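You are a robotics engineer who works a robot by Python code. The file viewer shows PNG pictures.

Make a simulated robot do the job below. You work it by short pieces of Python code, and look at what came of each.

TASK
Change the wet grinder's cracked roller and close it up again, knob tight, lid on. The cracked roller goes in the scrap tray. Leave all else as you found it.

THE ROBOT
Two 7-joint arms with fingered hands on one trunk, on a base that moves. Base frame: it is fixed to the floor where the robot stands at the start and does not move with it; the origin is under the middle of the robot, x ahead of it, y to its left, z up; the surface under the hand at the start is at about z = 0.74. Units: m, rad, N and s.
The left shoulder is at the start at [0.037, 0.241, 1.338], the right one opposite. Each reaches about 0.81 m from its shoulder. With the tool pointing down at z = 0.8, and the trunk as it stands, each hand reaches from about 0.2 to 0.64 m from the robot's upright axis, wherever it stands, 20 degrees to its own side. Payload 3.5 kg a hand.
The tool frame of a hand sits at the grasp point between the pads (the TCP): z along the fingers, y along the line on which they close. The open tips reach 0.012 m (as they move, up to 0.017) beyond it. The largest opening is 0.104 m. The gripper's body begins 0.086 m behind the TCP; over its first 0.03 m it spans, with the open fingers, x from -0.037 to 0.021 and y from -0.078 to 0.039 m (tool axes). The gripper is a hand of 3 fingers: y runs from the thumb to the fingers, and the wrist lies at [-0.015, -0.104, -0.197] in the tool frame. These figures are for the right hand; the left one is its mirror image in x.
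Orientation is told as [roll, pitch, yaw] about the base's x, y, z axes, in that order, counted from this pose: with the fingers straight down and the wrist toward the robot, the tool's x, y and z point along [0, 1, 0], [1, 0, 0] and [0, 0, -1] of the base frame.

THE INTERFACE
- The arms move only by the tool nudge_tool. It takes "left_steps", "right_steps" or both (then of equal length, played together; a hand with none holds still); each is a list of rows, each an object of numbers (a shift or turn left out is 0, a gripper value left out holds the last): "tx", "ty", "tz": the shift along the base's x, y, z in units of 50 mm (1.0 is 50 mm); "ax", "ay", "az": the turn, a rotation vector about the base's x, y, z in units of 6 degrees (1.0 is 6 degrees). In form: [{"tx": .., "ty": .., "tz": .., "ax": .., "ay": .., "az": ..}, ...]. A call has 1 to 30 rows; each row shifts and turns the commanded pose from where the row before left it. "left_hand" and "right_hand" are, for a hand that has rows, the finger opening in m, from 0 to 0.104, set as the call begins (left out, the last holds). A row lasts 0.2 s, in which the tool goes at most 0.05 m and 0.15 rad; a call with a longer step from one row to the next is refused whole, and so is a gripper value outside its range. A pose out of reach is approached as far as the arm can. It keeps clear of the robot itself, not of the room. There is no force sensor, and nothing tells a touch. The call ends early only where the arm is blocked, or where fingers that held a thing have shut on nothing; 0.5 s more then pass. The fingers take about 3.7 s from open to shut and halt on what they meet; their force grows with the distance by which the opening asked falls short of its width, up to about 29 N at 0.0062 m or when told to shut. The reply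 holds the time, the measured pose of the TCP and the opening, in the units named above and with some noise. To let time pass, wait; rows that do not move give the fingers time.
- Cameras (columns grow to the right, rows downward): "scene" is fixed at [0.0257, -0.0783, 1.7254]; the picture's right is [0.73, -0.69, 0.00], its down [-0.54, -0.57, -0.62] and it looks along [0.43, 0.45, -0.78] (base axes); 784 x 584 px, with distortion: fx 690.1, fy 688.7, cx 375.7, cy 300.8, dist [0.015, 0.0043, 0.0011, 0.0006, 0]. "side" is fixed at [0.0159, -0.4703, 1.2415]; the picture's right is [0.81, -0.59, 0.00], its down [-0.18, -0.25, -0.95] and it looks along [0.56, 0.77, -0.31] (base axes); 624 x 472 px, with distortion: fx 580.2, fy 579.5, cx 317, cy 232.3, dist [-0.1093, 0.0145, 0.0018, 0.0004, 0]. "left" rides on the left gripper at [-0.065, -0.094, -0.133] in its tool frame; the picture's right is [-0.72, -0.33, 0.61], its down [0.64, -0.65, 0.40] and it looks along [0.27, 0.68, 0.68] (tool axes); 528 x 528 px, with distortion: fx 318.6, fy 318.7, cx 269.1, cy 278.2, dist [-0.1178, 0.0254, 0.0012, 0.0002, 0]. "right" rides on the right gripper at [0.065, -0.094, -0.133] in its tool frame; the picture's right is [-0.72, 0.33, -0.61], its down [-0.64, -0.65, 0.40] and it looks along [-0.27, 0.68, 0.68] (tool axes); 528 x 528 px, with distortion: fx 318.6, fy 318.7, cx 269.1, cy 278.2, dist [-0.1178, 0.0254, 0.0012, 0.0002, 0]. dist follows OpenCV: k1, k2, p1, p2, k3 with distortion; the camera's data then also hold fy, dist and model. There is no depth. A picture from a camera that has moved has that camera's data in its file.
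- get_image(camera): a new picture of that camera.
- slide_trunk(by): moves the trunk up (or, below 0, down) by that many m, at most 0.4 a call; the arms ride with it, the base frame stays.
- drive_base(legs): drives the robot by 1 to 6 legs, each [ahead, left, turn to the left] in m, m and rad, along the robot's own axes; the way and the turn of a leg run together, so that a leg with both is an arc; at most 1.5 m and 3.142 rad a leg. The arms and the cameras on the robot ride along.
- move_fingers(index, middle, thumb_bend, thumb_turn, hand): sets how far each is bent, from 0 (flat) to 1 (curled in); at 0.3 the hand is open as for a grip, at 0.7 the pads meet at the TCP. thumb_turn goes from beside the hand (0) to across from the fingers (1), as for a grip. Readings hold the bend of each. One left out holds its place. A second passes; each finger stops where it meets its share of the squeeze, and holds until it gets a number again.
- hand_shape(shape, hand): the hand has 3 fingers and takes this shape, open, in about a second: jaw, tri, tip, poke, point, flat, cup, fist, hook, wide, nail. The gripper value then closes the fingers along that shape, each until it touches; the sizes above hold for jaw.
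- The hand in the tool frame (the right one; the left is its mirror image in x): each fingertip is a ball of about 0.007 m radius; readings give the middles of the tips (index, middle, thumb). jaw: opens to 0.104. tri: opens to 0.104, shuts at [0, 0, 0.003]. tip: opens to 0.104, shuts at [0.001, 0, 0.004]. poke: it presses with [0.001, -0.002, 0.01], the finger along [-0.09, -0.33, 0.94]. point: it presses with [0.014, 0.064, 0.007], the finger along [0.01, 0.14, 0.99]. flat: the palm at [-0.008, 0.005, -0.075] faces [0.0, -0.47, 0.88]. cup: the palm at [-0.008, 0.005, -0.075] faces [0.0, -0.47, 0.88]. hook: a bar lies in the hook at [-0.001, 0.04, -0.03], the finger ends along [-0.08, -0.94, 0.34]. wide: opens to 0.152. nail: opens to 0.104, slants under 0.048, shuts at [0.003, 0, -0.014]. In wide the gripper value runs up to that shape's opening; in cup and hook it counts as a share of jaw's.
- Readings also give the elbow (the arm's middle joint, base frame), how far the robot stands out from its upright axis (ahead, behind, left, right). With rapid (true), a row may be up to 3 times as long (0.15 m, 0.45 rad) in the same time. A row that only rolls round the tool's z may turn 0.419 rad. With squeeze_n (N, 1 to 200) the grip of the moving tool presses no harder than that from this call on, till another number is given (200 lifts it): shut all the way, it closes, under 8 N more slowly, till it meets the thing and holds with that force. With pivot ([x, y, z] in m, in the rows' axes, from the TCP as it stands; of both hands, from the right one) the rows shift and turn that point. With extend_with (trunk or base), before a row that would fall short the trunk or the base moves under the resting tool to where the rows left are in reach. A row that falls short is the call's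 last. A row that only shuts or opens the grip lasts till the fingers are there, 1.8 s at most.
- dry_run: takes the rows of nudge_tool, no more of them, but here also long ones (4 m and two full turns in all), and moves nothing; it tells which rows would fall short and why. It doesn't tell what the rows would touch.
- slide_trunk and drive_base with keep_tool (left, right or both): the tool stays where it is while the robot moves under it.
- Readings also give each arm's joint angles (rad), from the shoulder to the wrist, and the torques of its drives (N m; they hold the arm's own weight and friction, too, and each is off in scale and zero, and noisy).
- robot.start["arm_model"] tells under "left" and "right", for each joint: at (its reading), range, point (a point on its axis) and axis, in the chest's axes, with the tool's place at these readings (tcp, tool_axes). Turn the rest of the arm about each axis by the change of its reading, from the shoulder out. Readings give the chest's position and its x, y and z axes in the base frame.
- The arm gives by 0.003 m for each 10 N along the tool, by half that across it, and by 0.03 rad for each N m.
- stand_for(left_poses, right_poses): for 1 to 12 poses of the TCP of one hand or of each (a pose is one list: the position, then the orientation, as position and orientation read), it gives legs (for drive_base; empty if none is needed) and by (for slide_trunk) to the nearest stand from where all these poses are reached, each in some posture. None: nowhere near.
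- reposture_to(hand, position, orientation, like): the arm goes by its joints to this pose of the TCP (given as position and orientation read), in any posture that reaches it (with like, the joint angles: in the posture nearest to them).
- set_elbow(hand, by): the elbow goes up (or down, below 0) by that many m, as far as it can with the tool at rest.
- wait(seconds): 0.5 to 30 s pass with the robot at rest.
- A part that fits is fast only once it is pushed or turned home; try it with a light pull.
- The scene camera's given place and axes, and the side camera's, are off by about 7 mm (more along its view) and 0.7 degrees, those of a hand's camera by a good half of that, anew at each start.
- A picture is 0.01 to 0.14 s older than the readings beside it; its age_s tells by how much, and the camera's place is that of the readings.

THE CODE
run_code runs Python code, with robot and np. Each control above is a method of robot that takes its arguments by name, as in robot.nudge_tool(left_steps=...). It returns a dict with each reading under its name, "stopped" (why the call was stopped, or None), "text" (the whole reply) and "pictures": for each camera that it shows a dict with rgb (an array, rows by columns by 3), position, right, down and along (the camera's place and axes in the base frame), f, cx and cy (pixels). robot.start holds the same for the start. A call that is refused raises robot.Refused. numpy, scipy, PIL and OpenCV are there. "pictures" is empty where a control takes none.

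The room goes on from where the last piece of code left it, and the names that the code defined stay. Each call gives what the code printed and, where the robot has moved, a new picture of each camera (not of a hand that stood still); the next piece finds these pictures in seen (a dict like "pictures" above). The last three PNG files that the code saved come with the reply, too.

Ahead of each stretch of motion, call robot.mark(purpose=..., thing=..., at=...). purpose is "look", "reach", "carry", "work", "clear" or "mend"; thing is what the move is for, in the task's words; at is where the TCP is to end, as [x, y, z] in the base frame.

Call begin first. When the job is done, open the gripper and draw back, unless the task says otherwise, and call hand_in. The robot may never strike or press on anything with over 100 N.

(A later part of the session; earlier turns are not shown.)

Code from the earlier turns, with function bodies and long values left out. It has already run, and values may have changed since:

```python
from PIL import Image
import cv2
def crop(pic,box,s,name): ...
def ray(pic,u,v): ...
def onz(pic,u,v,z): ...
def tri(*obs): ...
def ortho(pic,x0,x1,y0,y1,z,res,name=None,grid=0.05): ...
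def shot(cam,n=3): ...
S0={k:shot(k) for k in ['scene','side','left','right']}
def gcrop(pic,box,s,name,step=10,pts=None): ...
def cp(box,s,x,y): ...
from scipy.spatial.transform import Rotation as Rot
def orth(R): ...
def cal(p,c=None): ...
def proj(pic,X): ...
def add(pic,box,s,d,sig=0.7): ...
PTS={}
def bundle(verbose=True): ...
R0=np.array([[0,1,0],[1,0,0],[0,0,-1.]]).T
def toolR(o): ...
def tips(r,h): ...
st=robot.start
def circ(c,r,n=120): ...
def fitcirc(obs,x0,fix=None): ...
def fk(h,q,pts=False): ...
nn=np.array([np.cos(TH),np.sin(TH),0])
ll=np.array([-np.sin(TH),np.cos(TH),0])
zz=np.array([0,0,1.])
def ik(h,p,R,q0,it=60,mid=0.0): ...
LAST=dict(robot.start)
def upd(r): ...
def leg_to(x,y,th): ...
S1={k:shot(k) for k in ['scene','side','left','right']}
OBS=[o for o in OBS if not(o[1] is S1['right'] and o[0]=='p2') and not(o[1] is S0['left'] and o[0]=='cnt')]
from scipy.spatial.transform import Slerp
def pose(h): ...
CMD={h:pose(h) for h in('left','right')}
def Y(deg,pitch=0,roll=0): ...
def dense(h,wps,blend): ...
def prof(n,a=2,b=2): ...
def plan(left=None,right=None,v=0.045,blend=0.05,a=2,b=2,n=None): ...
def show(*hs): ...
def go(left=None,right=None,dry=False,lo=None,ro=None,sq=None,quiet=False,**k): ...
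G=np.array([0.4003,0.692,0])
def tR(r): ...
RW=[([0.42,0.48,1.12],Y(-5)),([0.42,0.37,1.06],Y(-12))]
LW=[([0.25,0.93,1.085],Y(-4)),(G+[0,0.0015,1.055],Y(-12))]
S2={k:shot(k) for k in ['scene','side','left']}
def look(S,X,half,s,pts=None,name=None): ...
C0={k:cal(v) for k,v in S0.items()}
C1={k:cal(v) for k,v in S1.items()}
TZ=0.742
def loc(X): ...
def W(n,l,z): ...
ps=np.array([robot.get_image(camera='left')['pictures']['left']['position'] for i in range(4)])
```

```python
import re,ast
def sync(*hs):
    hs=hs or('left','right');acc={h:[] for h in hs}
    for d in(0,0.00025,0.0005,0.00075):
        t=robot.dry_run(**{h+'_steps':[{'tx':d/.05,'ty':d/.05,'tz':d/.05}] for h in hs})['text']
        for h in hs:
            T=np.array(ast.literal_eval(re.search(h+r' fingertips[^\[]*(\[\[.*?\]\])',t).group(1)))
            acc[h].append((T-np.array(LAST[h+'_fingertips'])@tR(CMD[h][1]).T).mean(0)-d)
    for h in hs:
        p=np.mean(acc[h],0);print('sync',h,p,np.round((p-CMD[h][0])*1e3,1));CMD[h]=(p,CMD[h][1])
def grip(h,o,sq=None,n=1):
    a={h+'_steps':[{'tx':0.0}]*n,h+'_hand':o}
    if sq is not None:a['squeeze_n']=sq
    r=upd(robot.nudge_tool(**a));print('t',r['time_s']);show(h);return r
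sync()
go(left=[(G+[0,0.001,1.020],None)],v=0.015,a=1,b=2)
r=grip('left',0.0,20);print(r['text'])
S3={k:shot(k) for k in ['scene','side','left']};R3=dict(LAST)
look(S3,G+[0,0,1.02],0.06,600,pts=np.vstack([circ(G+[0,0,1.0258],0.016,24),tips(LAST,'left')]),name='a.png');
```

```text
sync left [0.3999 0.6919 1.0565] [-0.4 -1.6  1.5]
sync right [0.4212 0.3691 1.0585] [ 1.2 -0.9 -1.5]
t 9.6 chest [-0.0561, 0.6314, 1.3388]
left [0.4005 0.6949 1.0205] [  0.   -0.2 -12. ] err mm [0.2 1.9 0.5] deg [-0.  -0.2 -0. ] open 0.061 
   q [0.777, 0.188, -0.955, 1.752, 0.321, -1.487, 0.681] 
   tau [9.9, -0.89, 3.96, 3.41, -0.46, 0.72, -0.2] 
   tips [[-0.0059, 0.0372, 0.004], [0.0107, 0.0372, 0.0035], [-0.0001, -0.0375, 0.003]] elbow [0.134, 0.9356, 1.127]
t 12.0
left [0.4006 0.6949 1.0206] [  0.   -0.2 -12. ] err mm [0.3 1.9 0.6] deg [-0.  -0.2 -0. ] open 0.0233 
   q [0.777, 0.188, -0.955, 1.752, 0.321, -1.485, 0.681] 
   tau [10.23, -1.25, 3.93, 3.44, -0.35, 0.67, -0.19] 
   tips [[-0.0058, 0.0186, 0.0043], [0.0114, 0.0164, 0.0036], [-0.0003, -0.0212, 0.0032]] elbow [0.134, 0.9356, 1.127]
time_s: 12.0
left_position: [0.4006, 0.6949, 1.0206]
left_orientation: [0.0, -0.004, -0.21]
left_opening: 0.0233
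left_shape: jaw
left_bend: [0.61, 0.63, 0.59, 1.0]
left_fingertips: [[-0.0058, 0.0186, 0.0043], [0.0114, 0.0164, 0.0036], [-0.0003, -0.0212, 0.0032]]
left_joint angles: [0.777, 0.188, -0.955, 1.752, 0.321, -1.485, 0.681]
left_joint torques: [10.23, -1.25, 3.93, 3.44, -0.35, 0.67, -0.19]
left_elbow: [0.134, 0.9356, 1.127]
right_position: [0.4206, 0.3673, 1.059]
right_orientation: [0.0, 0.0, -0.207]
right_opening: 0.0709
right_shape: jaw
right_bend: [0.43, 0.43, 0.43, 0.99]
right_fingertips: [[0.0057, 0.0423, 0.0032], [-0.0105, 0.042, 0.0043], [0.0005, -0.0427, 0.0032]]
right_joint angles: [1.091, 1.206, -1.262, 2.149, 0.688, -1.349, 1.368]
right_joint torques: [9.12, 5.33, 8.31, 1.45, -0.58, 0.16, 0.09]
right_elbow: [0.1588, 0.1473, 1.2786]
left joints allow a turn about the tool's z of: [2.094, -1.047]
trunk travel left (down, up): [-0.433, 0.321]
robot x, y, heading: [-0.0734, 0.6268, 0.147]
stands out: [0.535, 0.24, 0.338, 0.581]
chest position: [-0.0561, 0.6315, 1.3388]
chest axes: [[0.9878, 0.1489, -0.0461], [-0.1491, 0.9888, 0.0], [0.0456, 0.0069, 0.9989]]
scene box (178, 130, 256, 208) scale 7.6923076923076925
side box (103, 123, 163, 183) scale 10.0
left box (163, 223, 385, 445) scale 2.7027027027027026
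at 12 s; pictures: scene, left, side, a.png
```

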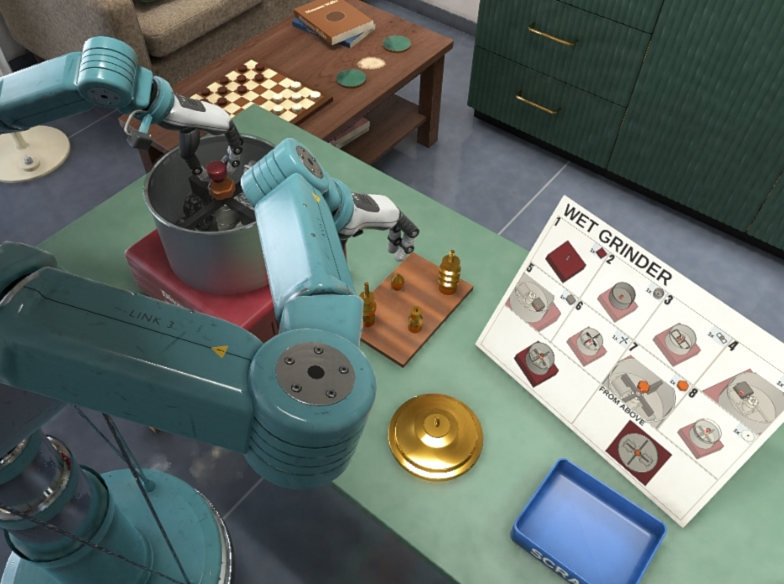

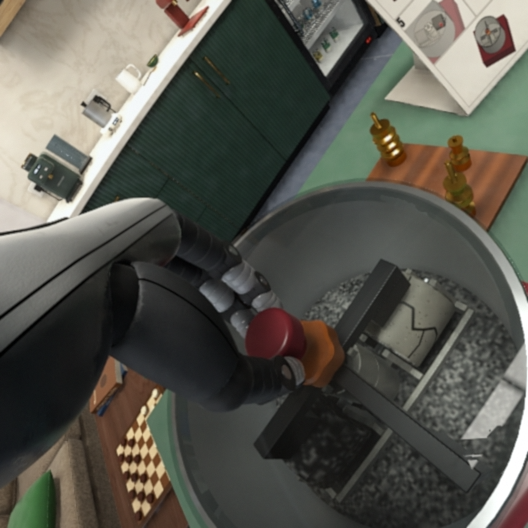

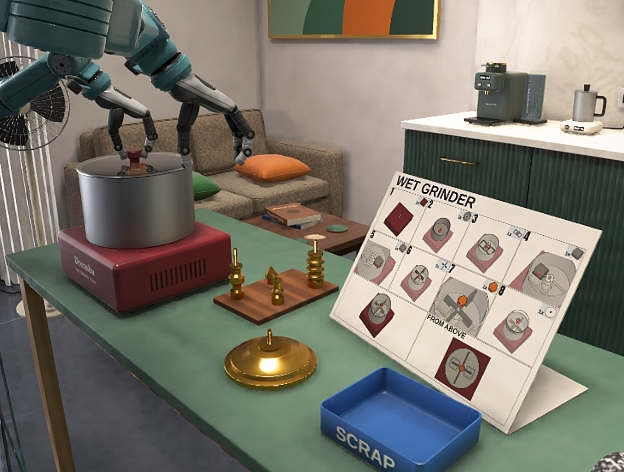

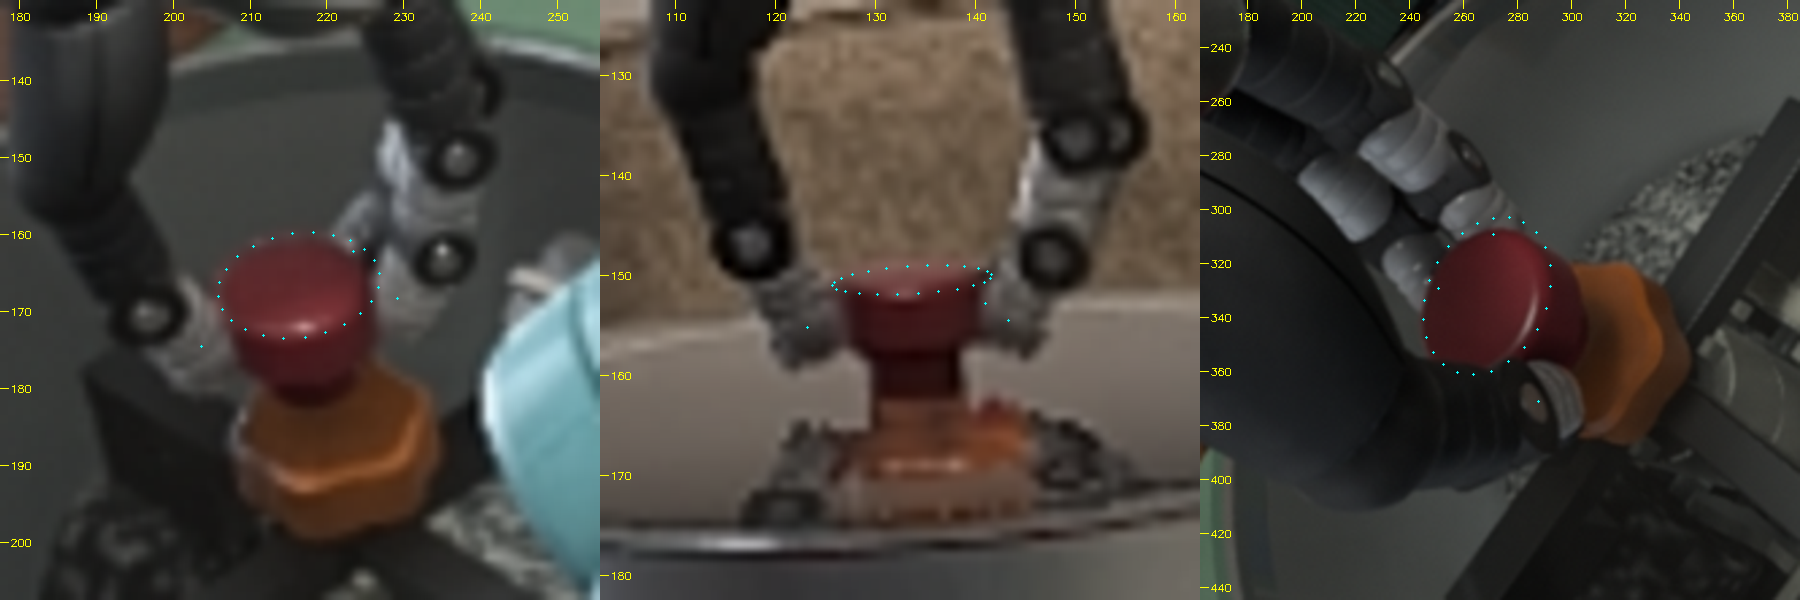

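```python
def shot(cam,n=3):
    ps=[robot.get_image(camera=cam)['pictures'][cam] for i in range(n)]
    p=dict(ps[-1]); p['rgb']=np.mean([q['rgb'].astype(float) for q in ps],0).round().astype('u1');p['cam']=cam
    if cam in CMD: p['cmd']=CMD[cam];p['meas']=pose(cam);p['tips']=np.array(LAST[cam+'_fingertips']);p['q']=np.array(LAST[cam+'_joint angles'])
    return p
LID_ON=CMD['left']
robot.mark(purpose='carry',thing='wet grinder lid',at=list(map(float,W(-0.01,0.278,0.775))))
go(left=[(CMD['left'][0]+[0,0,0.04],None)],v=0.014,a=2,b=1)
S4={k:shot(k) for k in ['scene','side','left']}
gcrop(S4['side'],(65,105,205,195),10,'a.png',10,pts=proj(cal(S4['side']),np.vstack([circ(G+[0,0,1.04],.117,60),circ(G+[0,0,1.028],.108,60)])));
```

```text
t 13.5 chest [-0.056, 0.6314, 1.3387]
left [0.3995 0.6932 1.0598] [  0.   -0.2 -12. ] err mm [-0.8  0.2 -0.2] deg [-0.  -0.2 -0. ] open 0.0217 
   q [0.838, 0.166, -0.915, 1.796, 0.367, -1.592, 0.674] 
   tau [11.6, -1.48, 4.66, 3.43, -0.43, 0.72, -0.23] 
   tips [[-0.0058, 0.0186, 0.0043], [0.0098, 0.0154, 0.0033], [-0.0003, -0.0212, 0.0032]] elbow [0.1485, 0.933, 1.14]
at 13 s; pictures: scene, left, side, a.png
```

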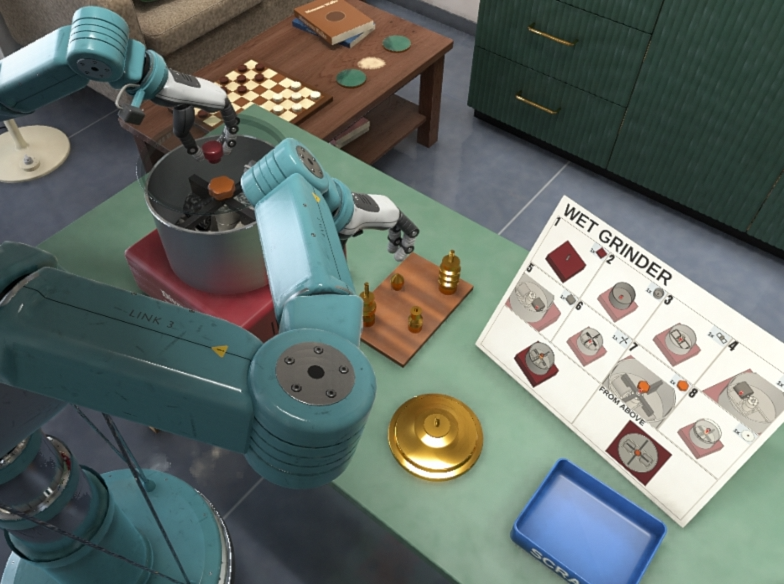

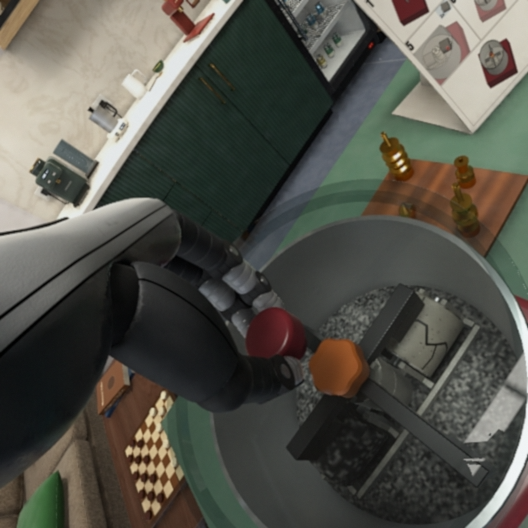

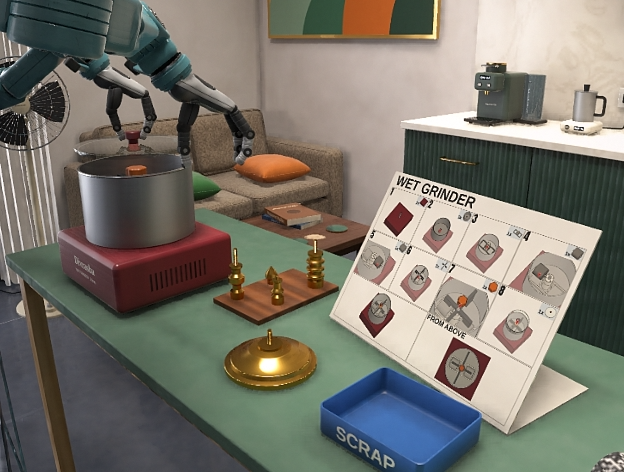

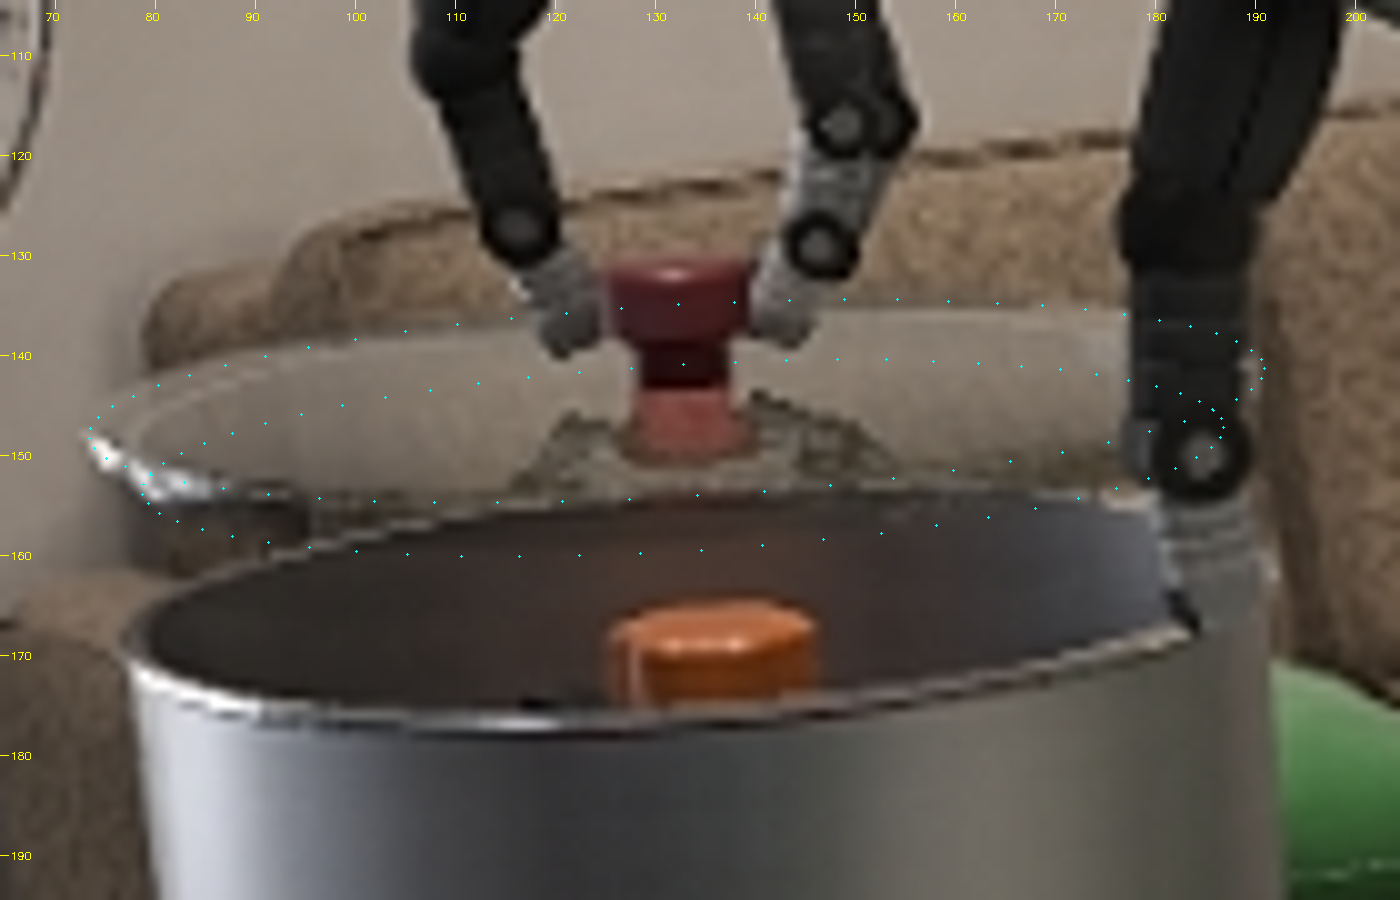

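```python
C4={k:cal(v) for k,v in S4.items()}
a=[ortho(c,0.365,0.435,0.657,0.727,0.990,0.00014,grid=0.01) for c in(C4['left'],C4['scene'],C1['right'])]
Image.fromarray(np.hstack(a)).save('a.png')
look(S4,G+[0,0,0.985],0.04,600,pts=np.vstack([circ(G+[0,0,0.99],0.021,24),circ(G+[0,0,0.968],0.021,24)]),name='b.png');
```

```text
scene box (195, 161, 245, 211) scale 12.0
side box (115, 149, 155, 189) scale 15.0
left box (281, 309, 395, 423) scale 5.2631578947368425
at 13 s; pictures: a.png, b.png
```

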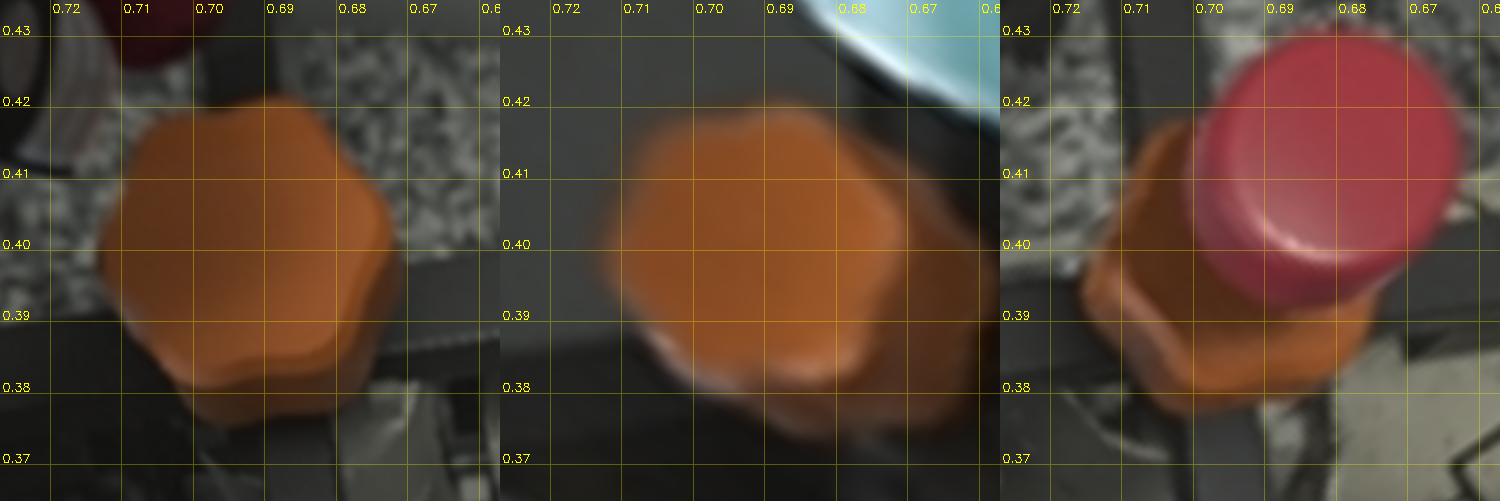

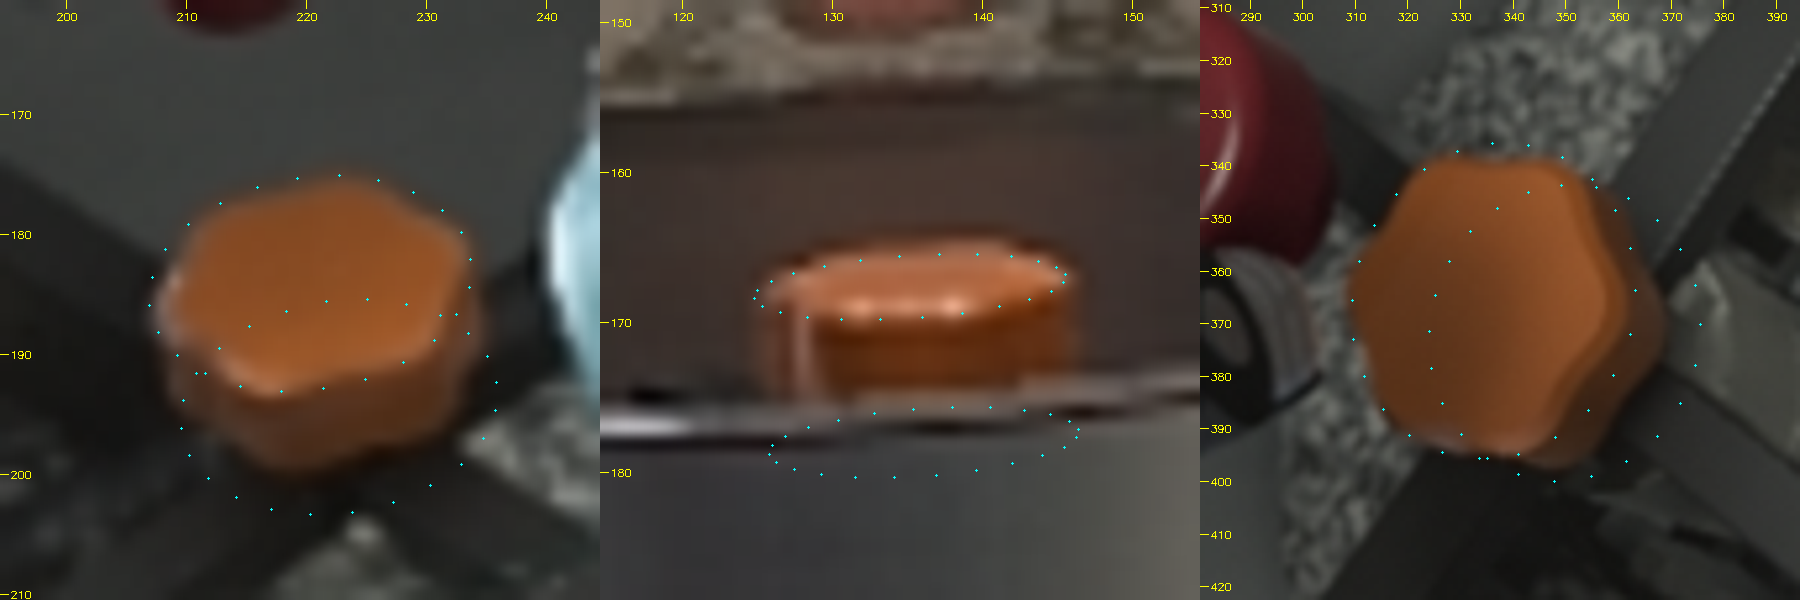

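```python
KOFF=np.array([-0.002,-0.0005,0])
def kp(yaw,z,c=None): return (G if c is None else c)*[1,1,0]+z*zz-tR(Y(yaw))@KOFF
def rows_abs(h,poses):
    p0,r0=CMD[h];rows=[]
    for p,r in poses:
        rows.append(dict(zip(['tx','ty','tz','ax','ay','az'],map(float,np.r_[(p-p0)/.05,np.degrees((r*r0.inv()).as_rotvec())/6]))));p0,r0=p,r
    return rows
LP=W(-0.01,0.278,0.776)
for ys in([-51.5,-51.5]+list(np.arange(-31.5,190,20)),[-51.5,-51.5,-71.5,-91.5,-111.5]):
    rp=[(CMD['right'][0],CMD['right'][1])]+[(kp(y,0.986),Y(y)) for y in ys]
    print(ys,robot.dry_run(right_steps=rows_abs('right',rp),left_steps=rows_abs('left',[(LP,Y(0))]*len(rp)))['text'])
```

```text
[-51.5, -51.5, np.float64(-31.5), np.float64(-11.5), np.float64(8.5), np.float64(28.5), np.float64(48.5), np.float64(68.5), np.float64(88.5), np.float64(108.5), np.float64(128.5), np.float64(148.5), np.float64(168.5), np.float64(188.5)] right hand would fall short: row 14, 15 (row 14: the arm is stretched; short by 0.003 m and 0.262 rad; the last pose is in reach with the trunk moved by -0.1 m; with extend_with the robot looks for a place from which the rows are in reach)
left fingertips at the last pose, as now bent (base frame): [[0.369, 0.959, 0.772], [0.366, 0.975, 0.772], [0.329, 0.965, 0.773]]
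right fingertips at the last pose, as now bent (base frame): [[0.36, 0.678, 0.982], [0.357, 0.695, 0.982], [0.443, 0.696, 0.983]]
[-51.5, -51.5, -71.5, -91.5, -111.5] right hand would fall short: row 6 (row 6: joint 2 at its end (1 is at the shoulder); short by 0.001 m and 0.349 rad; the last pose is in reach with the trunk moved by -0.1 m; with extend_with the robot looks for a place from which the rows are in reach)
left fingertips at the last pose, as now bent (base frame): [[0.369, 0.959, 0.772], [0.366, 0.975, 0.772], [0.329, 0.965, 0.773]]
right fingertips at the last pose, as now bent (base frame): [[0.392, 0.65, 0.982], [0.377, 0.656, 0.982], [0.418, 0.731, 0.983]]
at 13 s; pictures: scene, side
```

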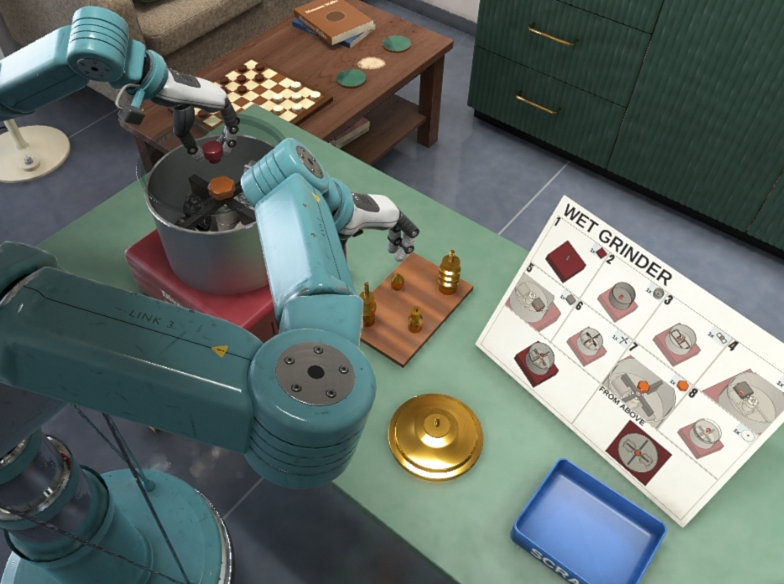

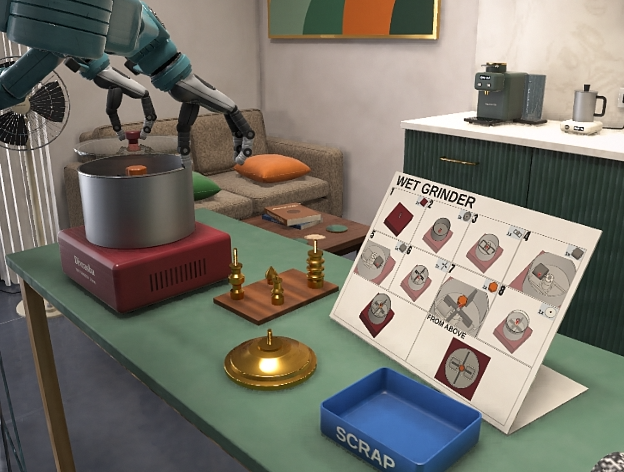

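```python
def prof(n,a=2,b=2):
    w=np.array([min(1,(i+1)/(a+1),((n-i)/(b+1))**(1.5 if b>2 else 1)) for i in range(n)]);return np.r_[0,np.cumsum(w)]/w.sum()
go(left=[(W(-0.01,0.278,1.06),Y(-3)),(LP,Y(0))],right=[([0.405,0.62,1.06],Y(-42)),(kp(-51.5,1.02),Y(-51.5))],blend=0.045,b=4,ro=0.058)
S5={k:shot(k) for k in ['left','right','side']}
look(S5,G+[0,0,0.985],0.05,600,pts=np.vstack([circ(G+[0,0,0.99],0.021,24),tips(LAST,'right')]),name='a.png');
Image.fromarray(np.hstack([gcrop(p,(200,270,340,410),5,None) for p in(S4['left'],S5['left'])])).save('b.png')
```

```text
t 17.1 chest [-0.0561, 0.6315, 1.3392]
left [0.3512 0.9644 0.7757] [ 0.1  0.1 -0.1] err mm [ 1.6 -1.1 -0.3] deg [ 0.1  0.1 -0.1] open 0.0216 
   q [0.298, 0.552, -0.66, 1.306, 0.37, -0.625, 0.407] 
   tau [7.61, 4.66, 3.78, 4.23, -0.22, 0.82, -0.16] 
   tips [[-0.0068, 0.0195, 0.0039], [0.0098, 0.0154, 0.0033], [-0.0009, -0.0215, 0.003]] elbow [-0.0062, 1.0259, 1.0855]
right [0.4026 0.6933 1.0203] [  0.    0.1 -51.2] err mm [0.4 0.4 0.3] deg [0.  0.  0.3] open 0.0581 
   q [1.363, -0.089, -1.649, 1.229, 0.899, -1.906, 2.342] 
   tau [14.1, -2.27, 6.5, 0.73, -0.59, -0.22, 0.03] 
   tips [[0.0058, 0.0355, 0.0031], [-0.011, 0.0363, 0.0049], [0.0002, -0.0364, 0.0033]] elbow [0.2755, 0.4941, 1.2608]
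right box (151, 271, 313, 433) scale 3.7037037037037037
side box (111, 145, 159, 193) scale 12.5
at 17 s; pictures: scene, right, left, side, a.png, b.png
```

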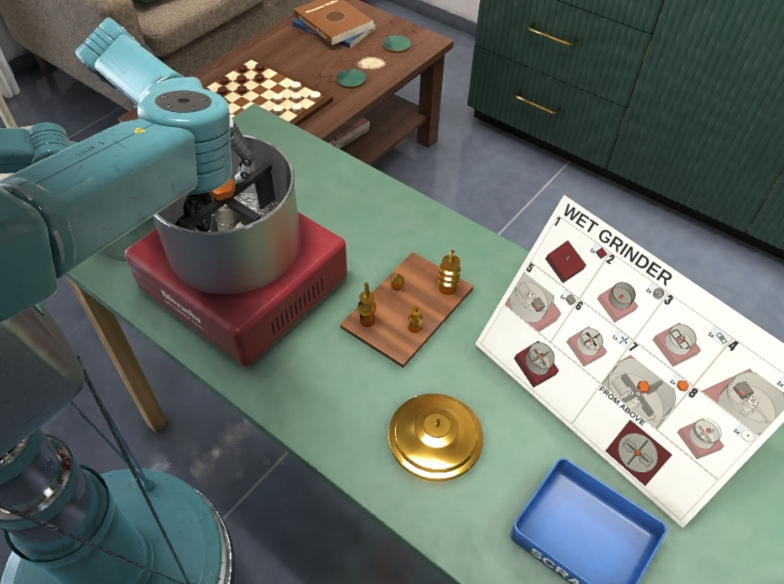

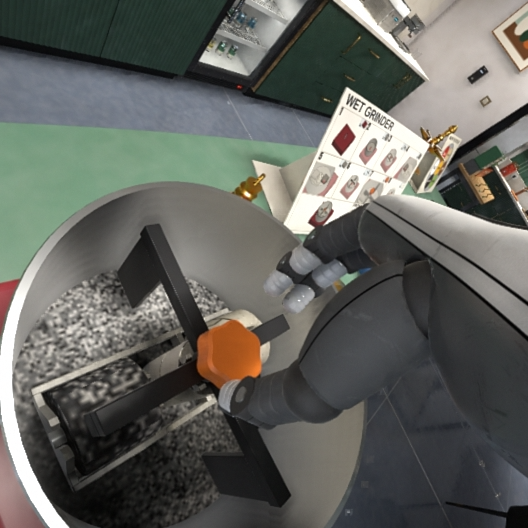

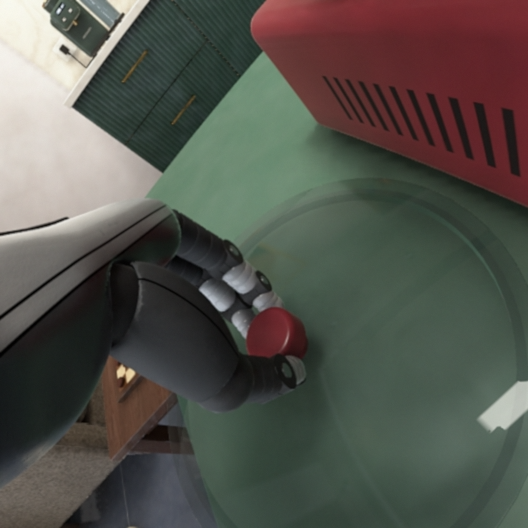

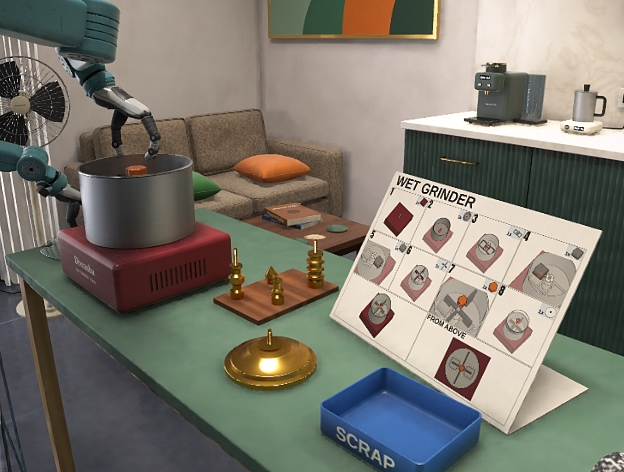

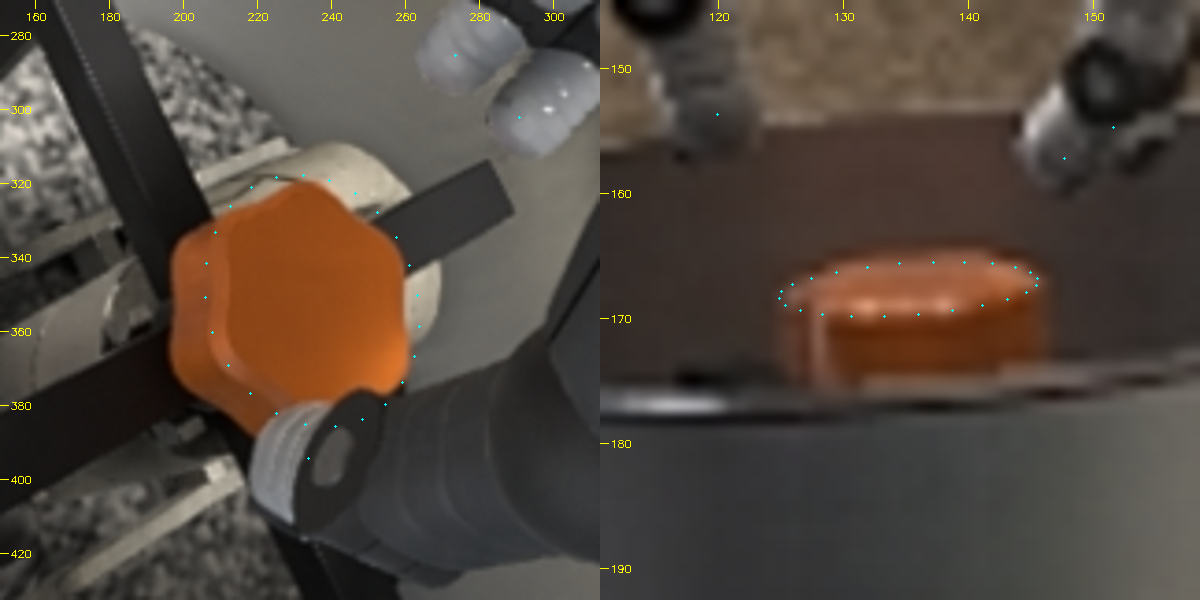

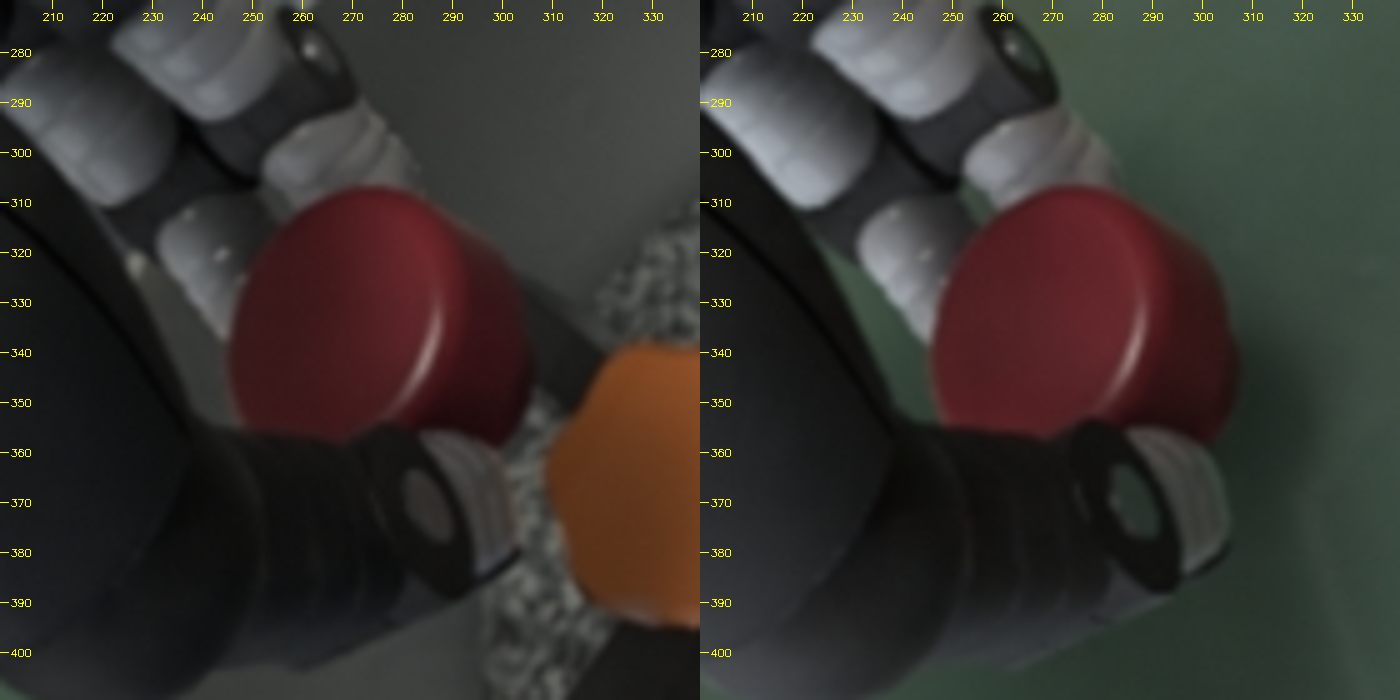

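```python
C5={k:cal(v) for k,v in S5.items()}
def enh(p,g=0.6,clip=3):
    lab=cv2.cvtColor(p['rgb'],cv2.COLOR_RGB2LAB);lab[...,0]=cv2.createCLAHE(clip,(4,4)).apply(lab[...,0]);q=dict(p);q['rgb']=cv2.cvtColor(lab,cv2.COLOR_LAB2RGB);return q
c=onz(C5['left'],*cp((200,270),5,345,322),0.7757+0.005);print(c,loc(c))
edge=[W(0.408,l,0.742) for l in np.arange(-0.1,0.385,0.02)]+[W(n,0.385,0.742) for n in np.arange(-0.18,0.4,0.01)]+[W(n,0.14,0.742) for n in np.arange(-0.13,0.13,0.01)]
gcrop(enh(S5['left']),(120,30,528,528),2.8,'a.png',20,pts=proj(C5['left'],np.vstack([circ(c-[0,0,.0255],.117),circ(c-[0,0,.039],.108),edge])));
```

```text
[0.3501 0.9624 0.7807] [-0.0099  0.2748  0.7807]
at 17 s; pictures: a.png
```

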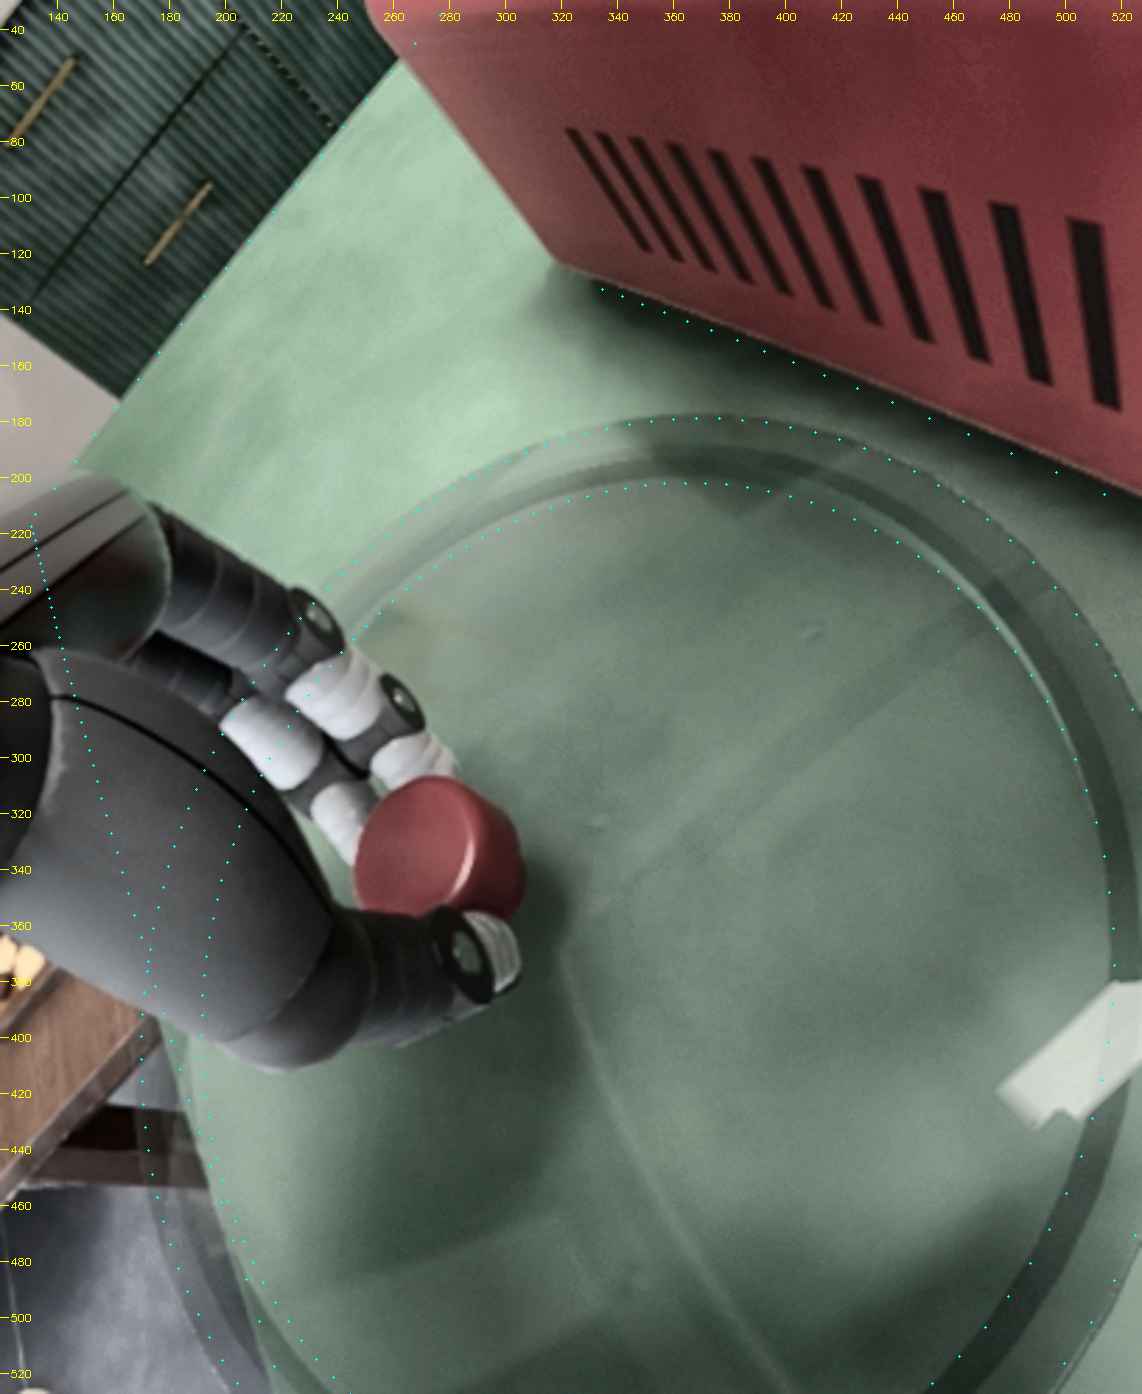

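```python
MOUNT={}
for h in('left','right'):
    p=robot.start['pictures'][h];R=toolR(st[h+'_orientation'])
    MOUNT[h]=(R.T@(p['position']-st[h+'_position']),orth(R.T@np.array([p['right'],p['down'],p['along']]).T));print(MOUNT[h][0])
def vpic(h,ps,base=None):
    q=dict(base or S0[h]);R=tR(ps[1]);q['position']=np.array(ps[0])+R@MOUNT[h][0];q['right'],q['down'],q['along']=(R@MOUNT[h][1]).T;return q
LWAIT=(np.array([0.36,0.95,1.02]),Y(-45))
print(proj(cal(vpic('left',LWAIT)),G+[0,0,0.98]))
LID_OFF=CMD['left']
robot.mark(purpose='clear',thing='wet grinder lid',at=list(map(float,LWAIT[0])))
grip('left',0.055)
S6={'left':shot('left')}
gcrop(S6['left'],(200,270,340,410),5,'b.png')
sync()
robot.mark(purpose='reach',thing='knob',at=list(map(float,kp(-51.5,0.986))))
go(left=[(LP+[0,0,0.06],None),LWAIT],right=[(kp(-51.5,0.986),None)],blend=0.03)
S7={k:shot(k) for k in ['left','right','side']}
look(S7,G+[0,0,0.985],0.05,600,pts=np.vstack([circ(G+[0,0,0.99],0.021,24),tips(LAST,'right')]),name='a.png');
```

```text
[-0.0658 -0.0933 -0.1336]
[ 0.0654 -0.0919 -0.1326]
[336.4878  90.9242]
t 18.7
left [0.3493 0.9662 0.7755] [ 0.1  0.1 -0.1] err mm [-0.3  0.7 -0.5] deg [ 0.1  0.1 -0.1] open 0.0545 
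   q [0.297, 0.553, -0.66, 1.307, 0.37, -0.623, 0.407] 
   tau [7.01, 4.15, 3.34, 3.53, -0.15, 0.69, -0.2] 
   tips [[-0.006, 0.0341, 0.0046], [0.0118, 0.0347, 0.0046], [0.0005, -0.0362, 0.0033]] elbow [-0.0084, 1.0271, 1.0866]
sync left [0.3497 0.9649 0.7766] [ 0.1 -0.6  0.6]
sync right [0.4025 0.6933 1.0205] [0.3 0.5 0.5]
t 21.3 chest [-0.0562, 0.6314, 1.3392]
left [0.36   0.9509 1.0195] [  0.1  -0.1 -45. ] err mm [ 0.   0.9 -0.5] deg [ 0.  -0.1 -0. ] open 0.0545 
   q [0.698, 0.913, -0.7, 1.721, 1.34, -1.11, -0.445] 
   tau [8.79, 5.46, 5.24, 2.09, 0.13, 0.74, -0.18] 
   tips [[-0.006, 0.0341, 0.0046], [0.0118, 0.0347, 0.0046], [0.0005, -0.0362, 0.0033]] elbow [0.0322, 1.1189, 1.1935]
right [0.4018 0.692  0.9857] [  0.    0.1 -51.2] err mm [-0.4 -0.9 -0.3] deg [0.  0.  0.3] open 0.0581 
   q [1.3, -0.106, -1.682, 1.164, 0.852, -1.843, 2.34] 
   tau [14.15, -2.71, 6.43, 1.42, -0.44, -0.33, 0.09] 
   tips [[0.0058, 0.0355, 0.0031], [-0.011, 0.0363, 0.0049], [0.0002, -0.0364, 0.0033]] elbow [0.2703, 0.4963, 1.2418]
left box (280, 32, 386, 138) scale 5.660377358490566
right box (175, 245, 359, 429) scale 3.260869565217391
side box (111, 145, 159, 193) scale 12.5
at 21 s; pictures: scene, right, left, side, b.png, a.png
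```

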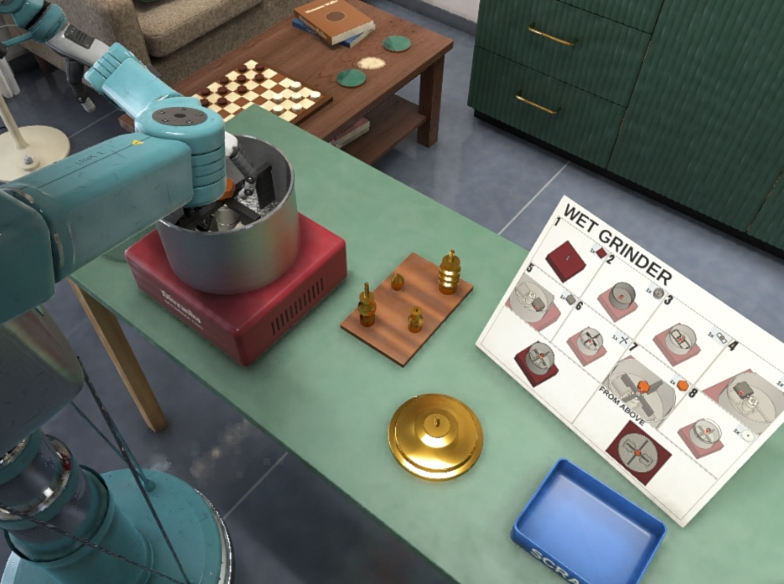

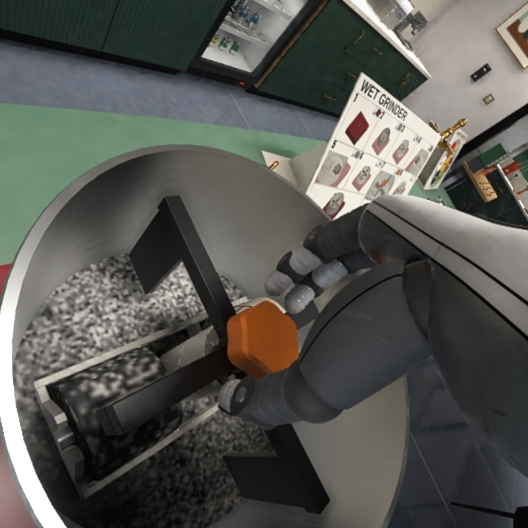

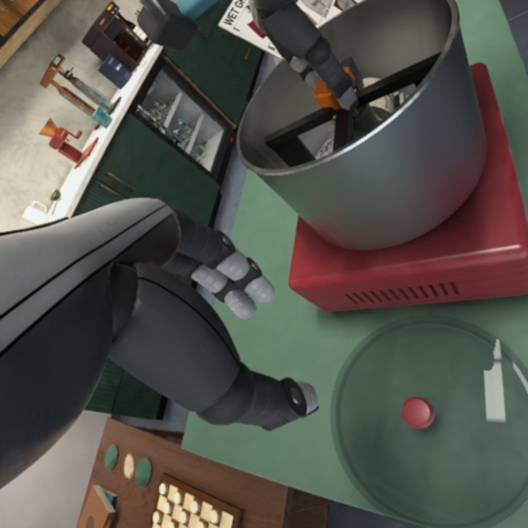

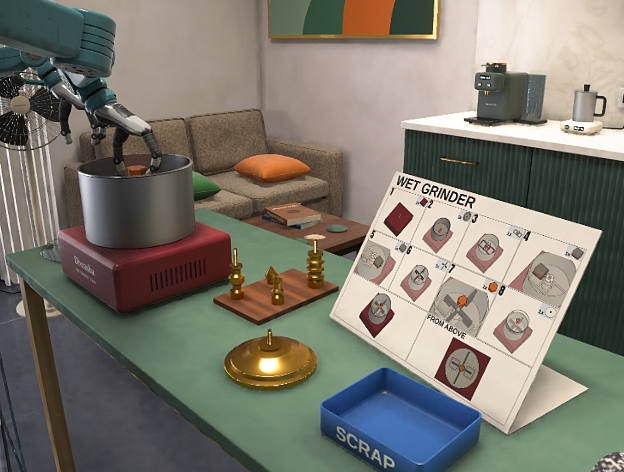

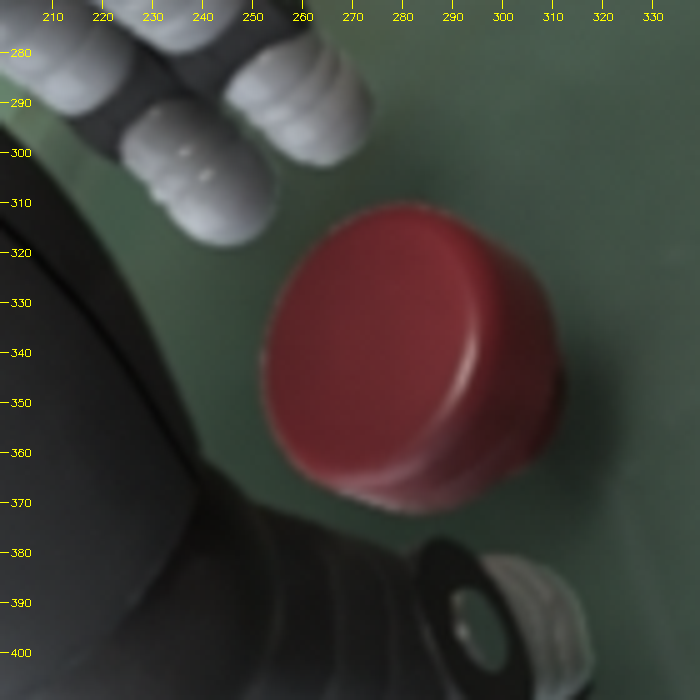

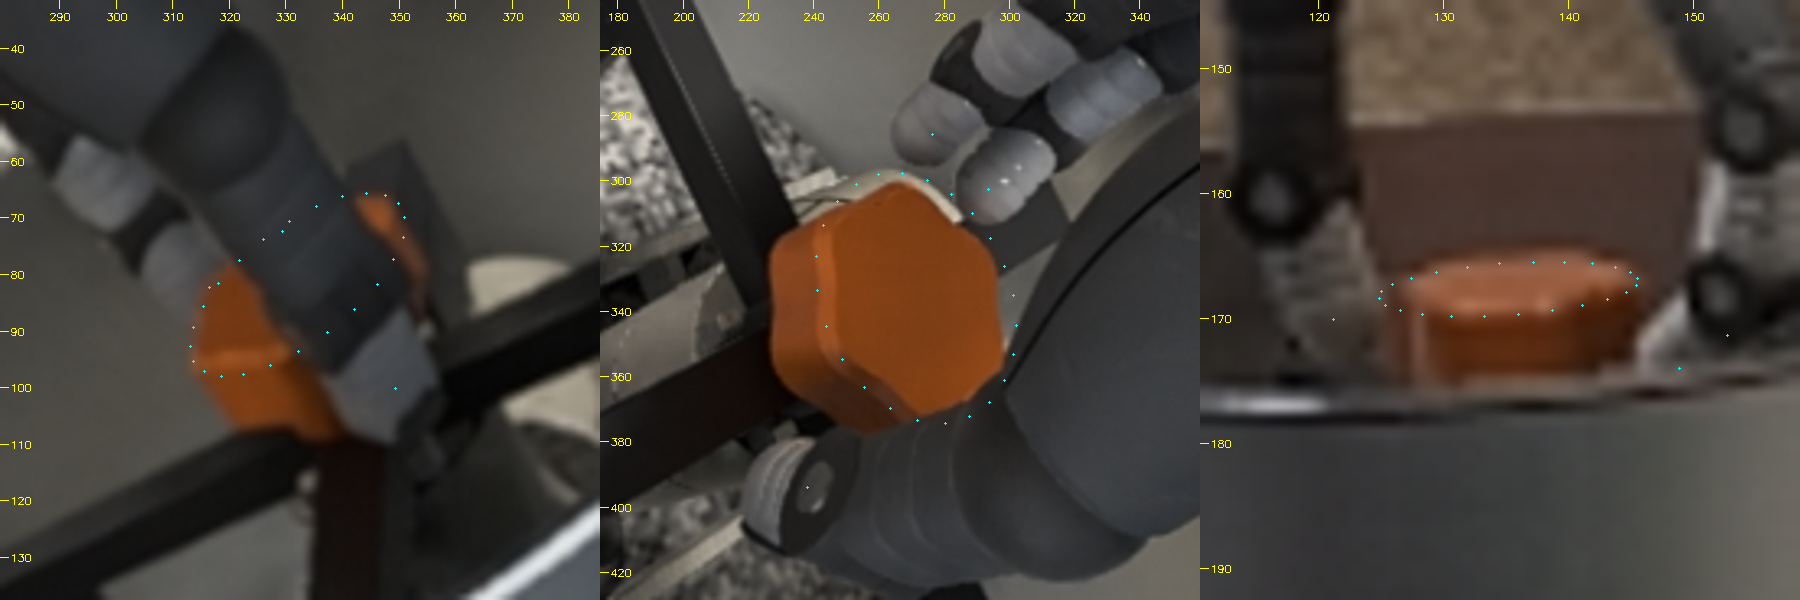

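```python
for S in(S4,S5,S6,S7):
    for h in('left','right'):
        if h in S:
            p=S[h];print(h,tR(p['cmd'][1]).T@(p['position']-p['cmd'][0]),tR(p['meas'][1]).T@(p['position']-p['meas'][0]))
C2={k:cal(v) for k,v in S2.items()};C3={k:cal(v) for k,v in S3.items()};C7={k:cal(v) for k,v in S7.items()}
L=lambda x,y:(C2['left'],*cp((270,260),5,x,y));R_=lambda x,y:(C1['right'],*cp((30,290),5,x,y));Q=lambda x,y:(C5['right'],*cp((151,271),3.7037,x,y))
for n,o in dict(rpf=[L(652,116),Q(490,160)],rpn=[L(724,150),Q(515,212)],lpf=[L(80,942),R_(410,418)],lpn=[L(132,1000),R_(372,463)],far_r=[L(27,227),R_(905,287)]).items():
    X,e=tri(*o);print(n,loc(X),e)
gcrop(enh(S7['right']),(10,170,350,528),3.6,'a.png',20);
gcrop(enh(S5['right']),(10,170,350,528),3.6,'b.png',20);
```

```text
left [-0.0649 -0.0944 -0.1339] [-0.065  -0.093  -0.1345]
left [-0.0669 -0.0933 -0.1332] [-0.0657 -0.095  -0.1334]
right [ 0.0653 -0.0934 -0.1332] [ 0.0652 -0.0931 -0.1328]
left [-0.0658 -0.0938 -0.1336] [-0.0664 -0.0936 -0.134 ]
left [-0.0645 -0.0938 -0.133 ] [-0.0649 -0.093  -0.1337]
right [ 0.0654 -0.0942 -0.1316] [ 0.0667 -0.0945 -0.1318]
rpf [ 0.0058 -0.0761  0.966 ] [0.0004, 0.0004]
rpn [-0.007  -0.0761  0.9659] [0.0002, 0.0002]
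lpf [0.0044 0.0767 0.9694] [0.0003, 0.0003]
lpn [-0.0067  0.0772  0.9669] [0.0004, 0.0004]
far_r [ 0.1014 -0.0048  0.9673] [0.0007, 0.0007]
at 21 s; pictures: a.png, b.png
```

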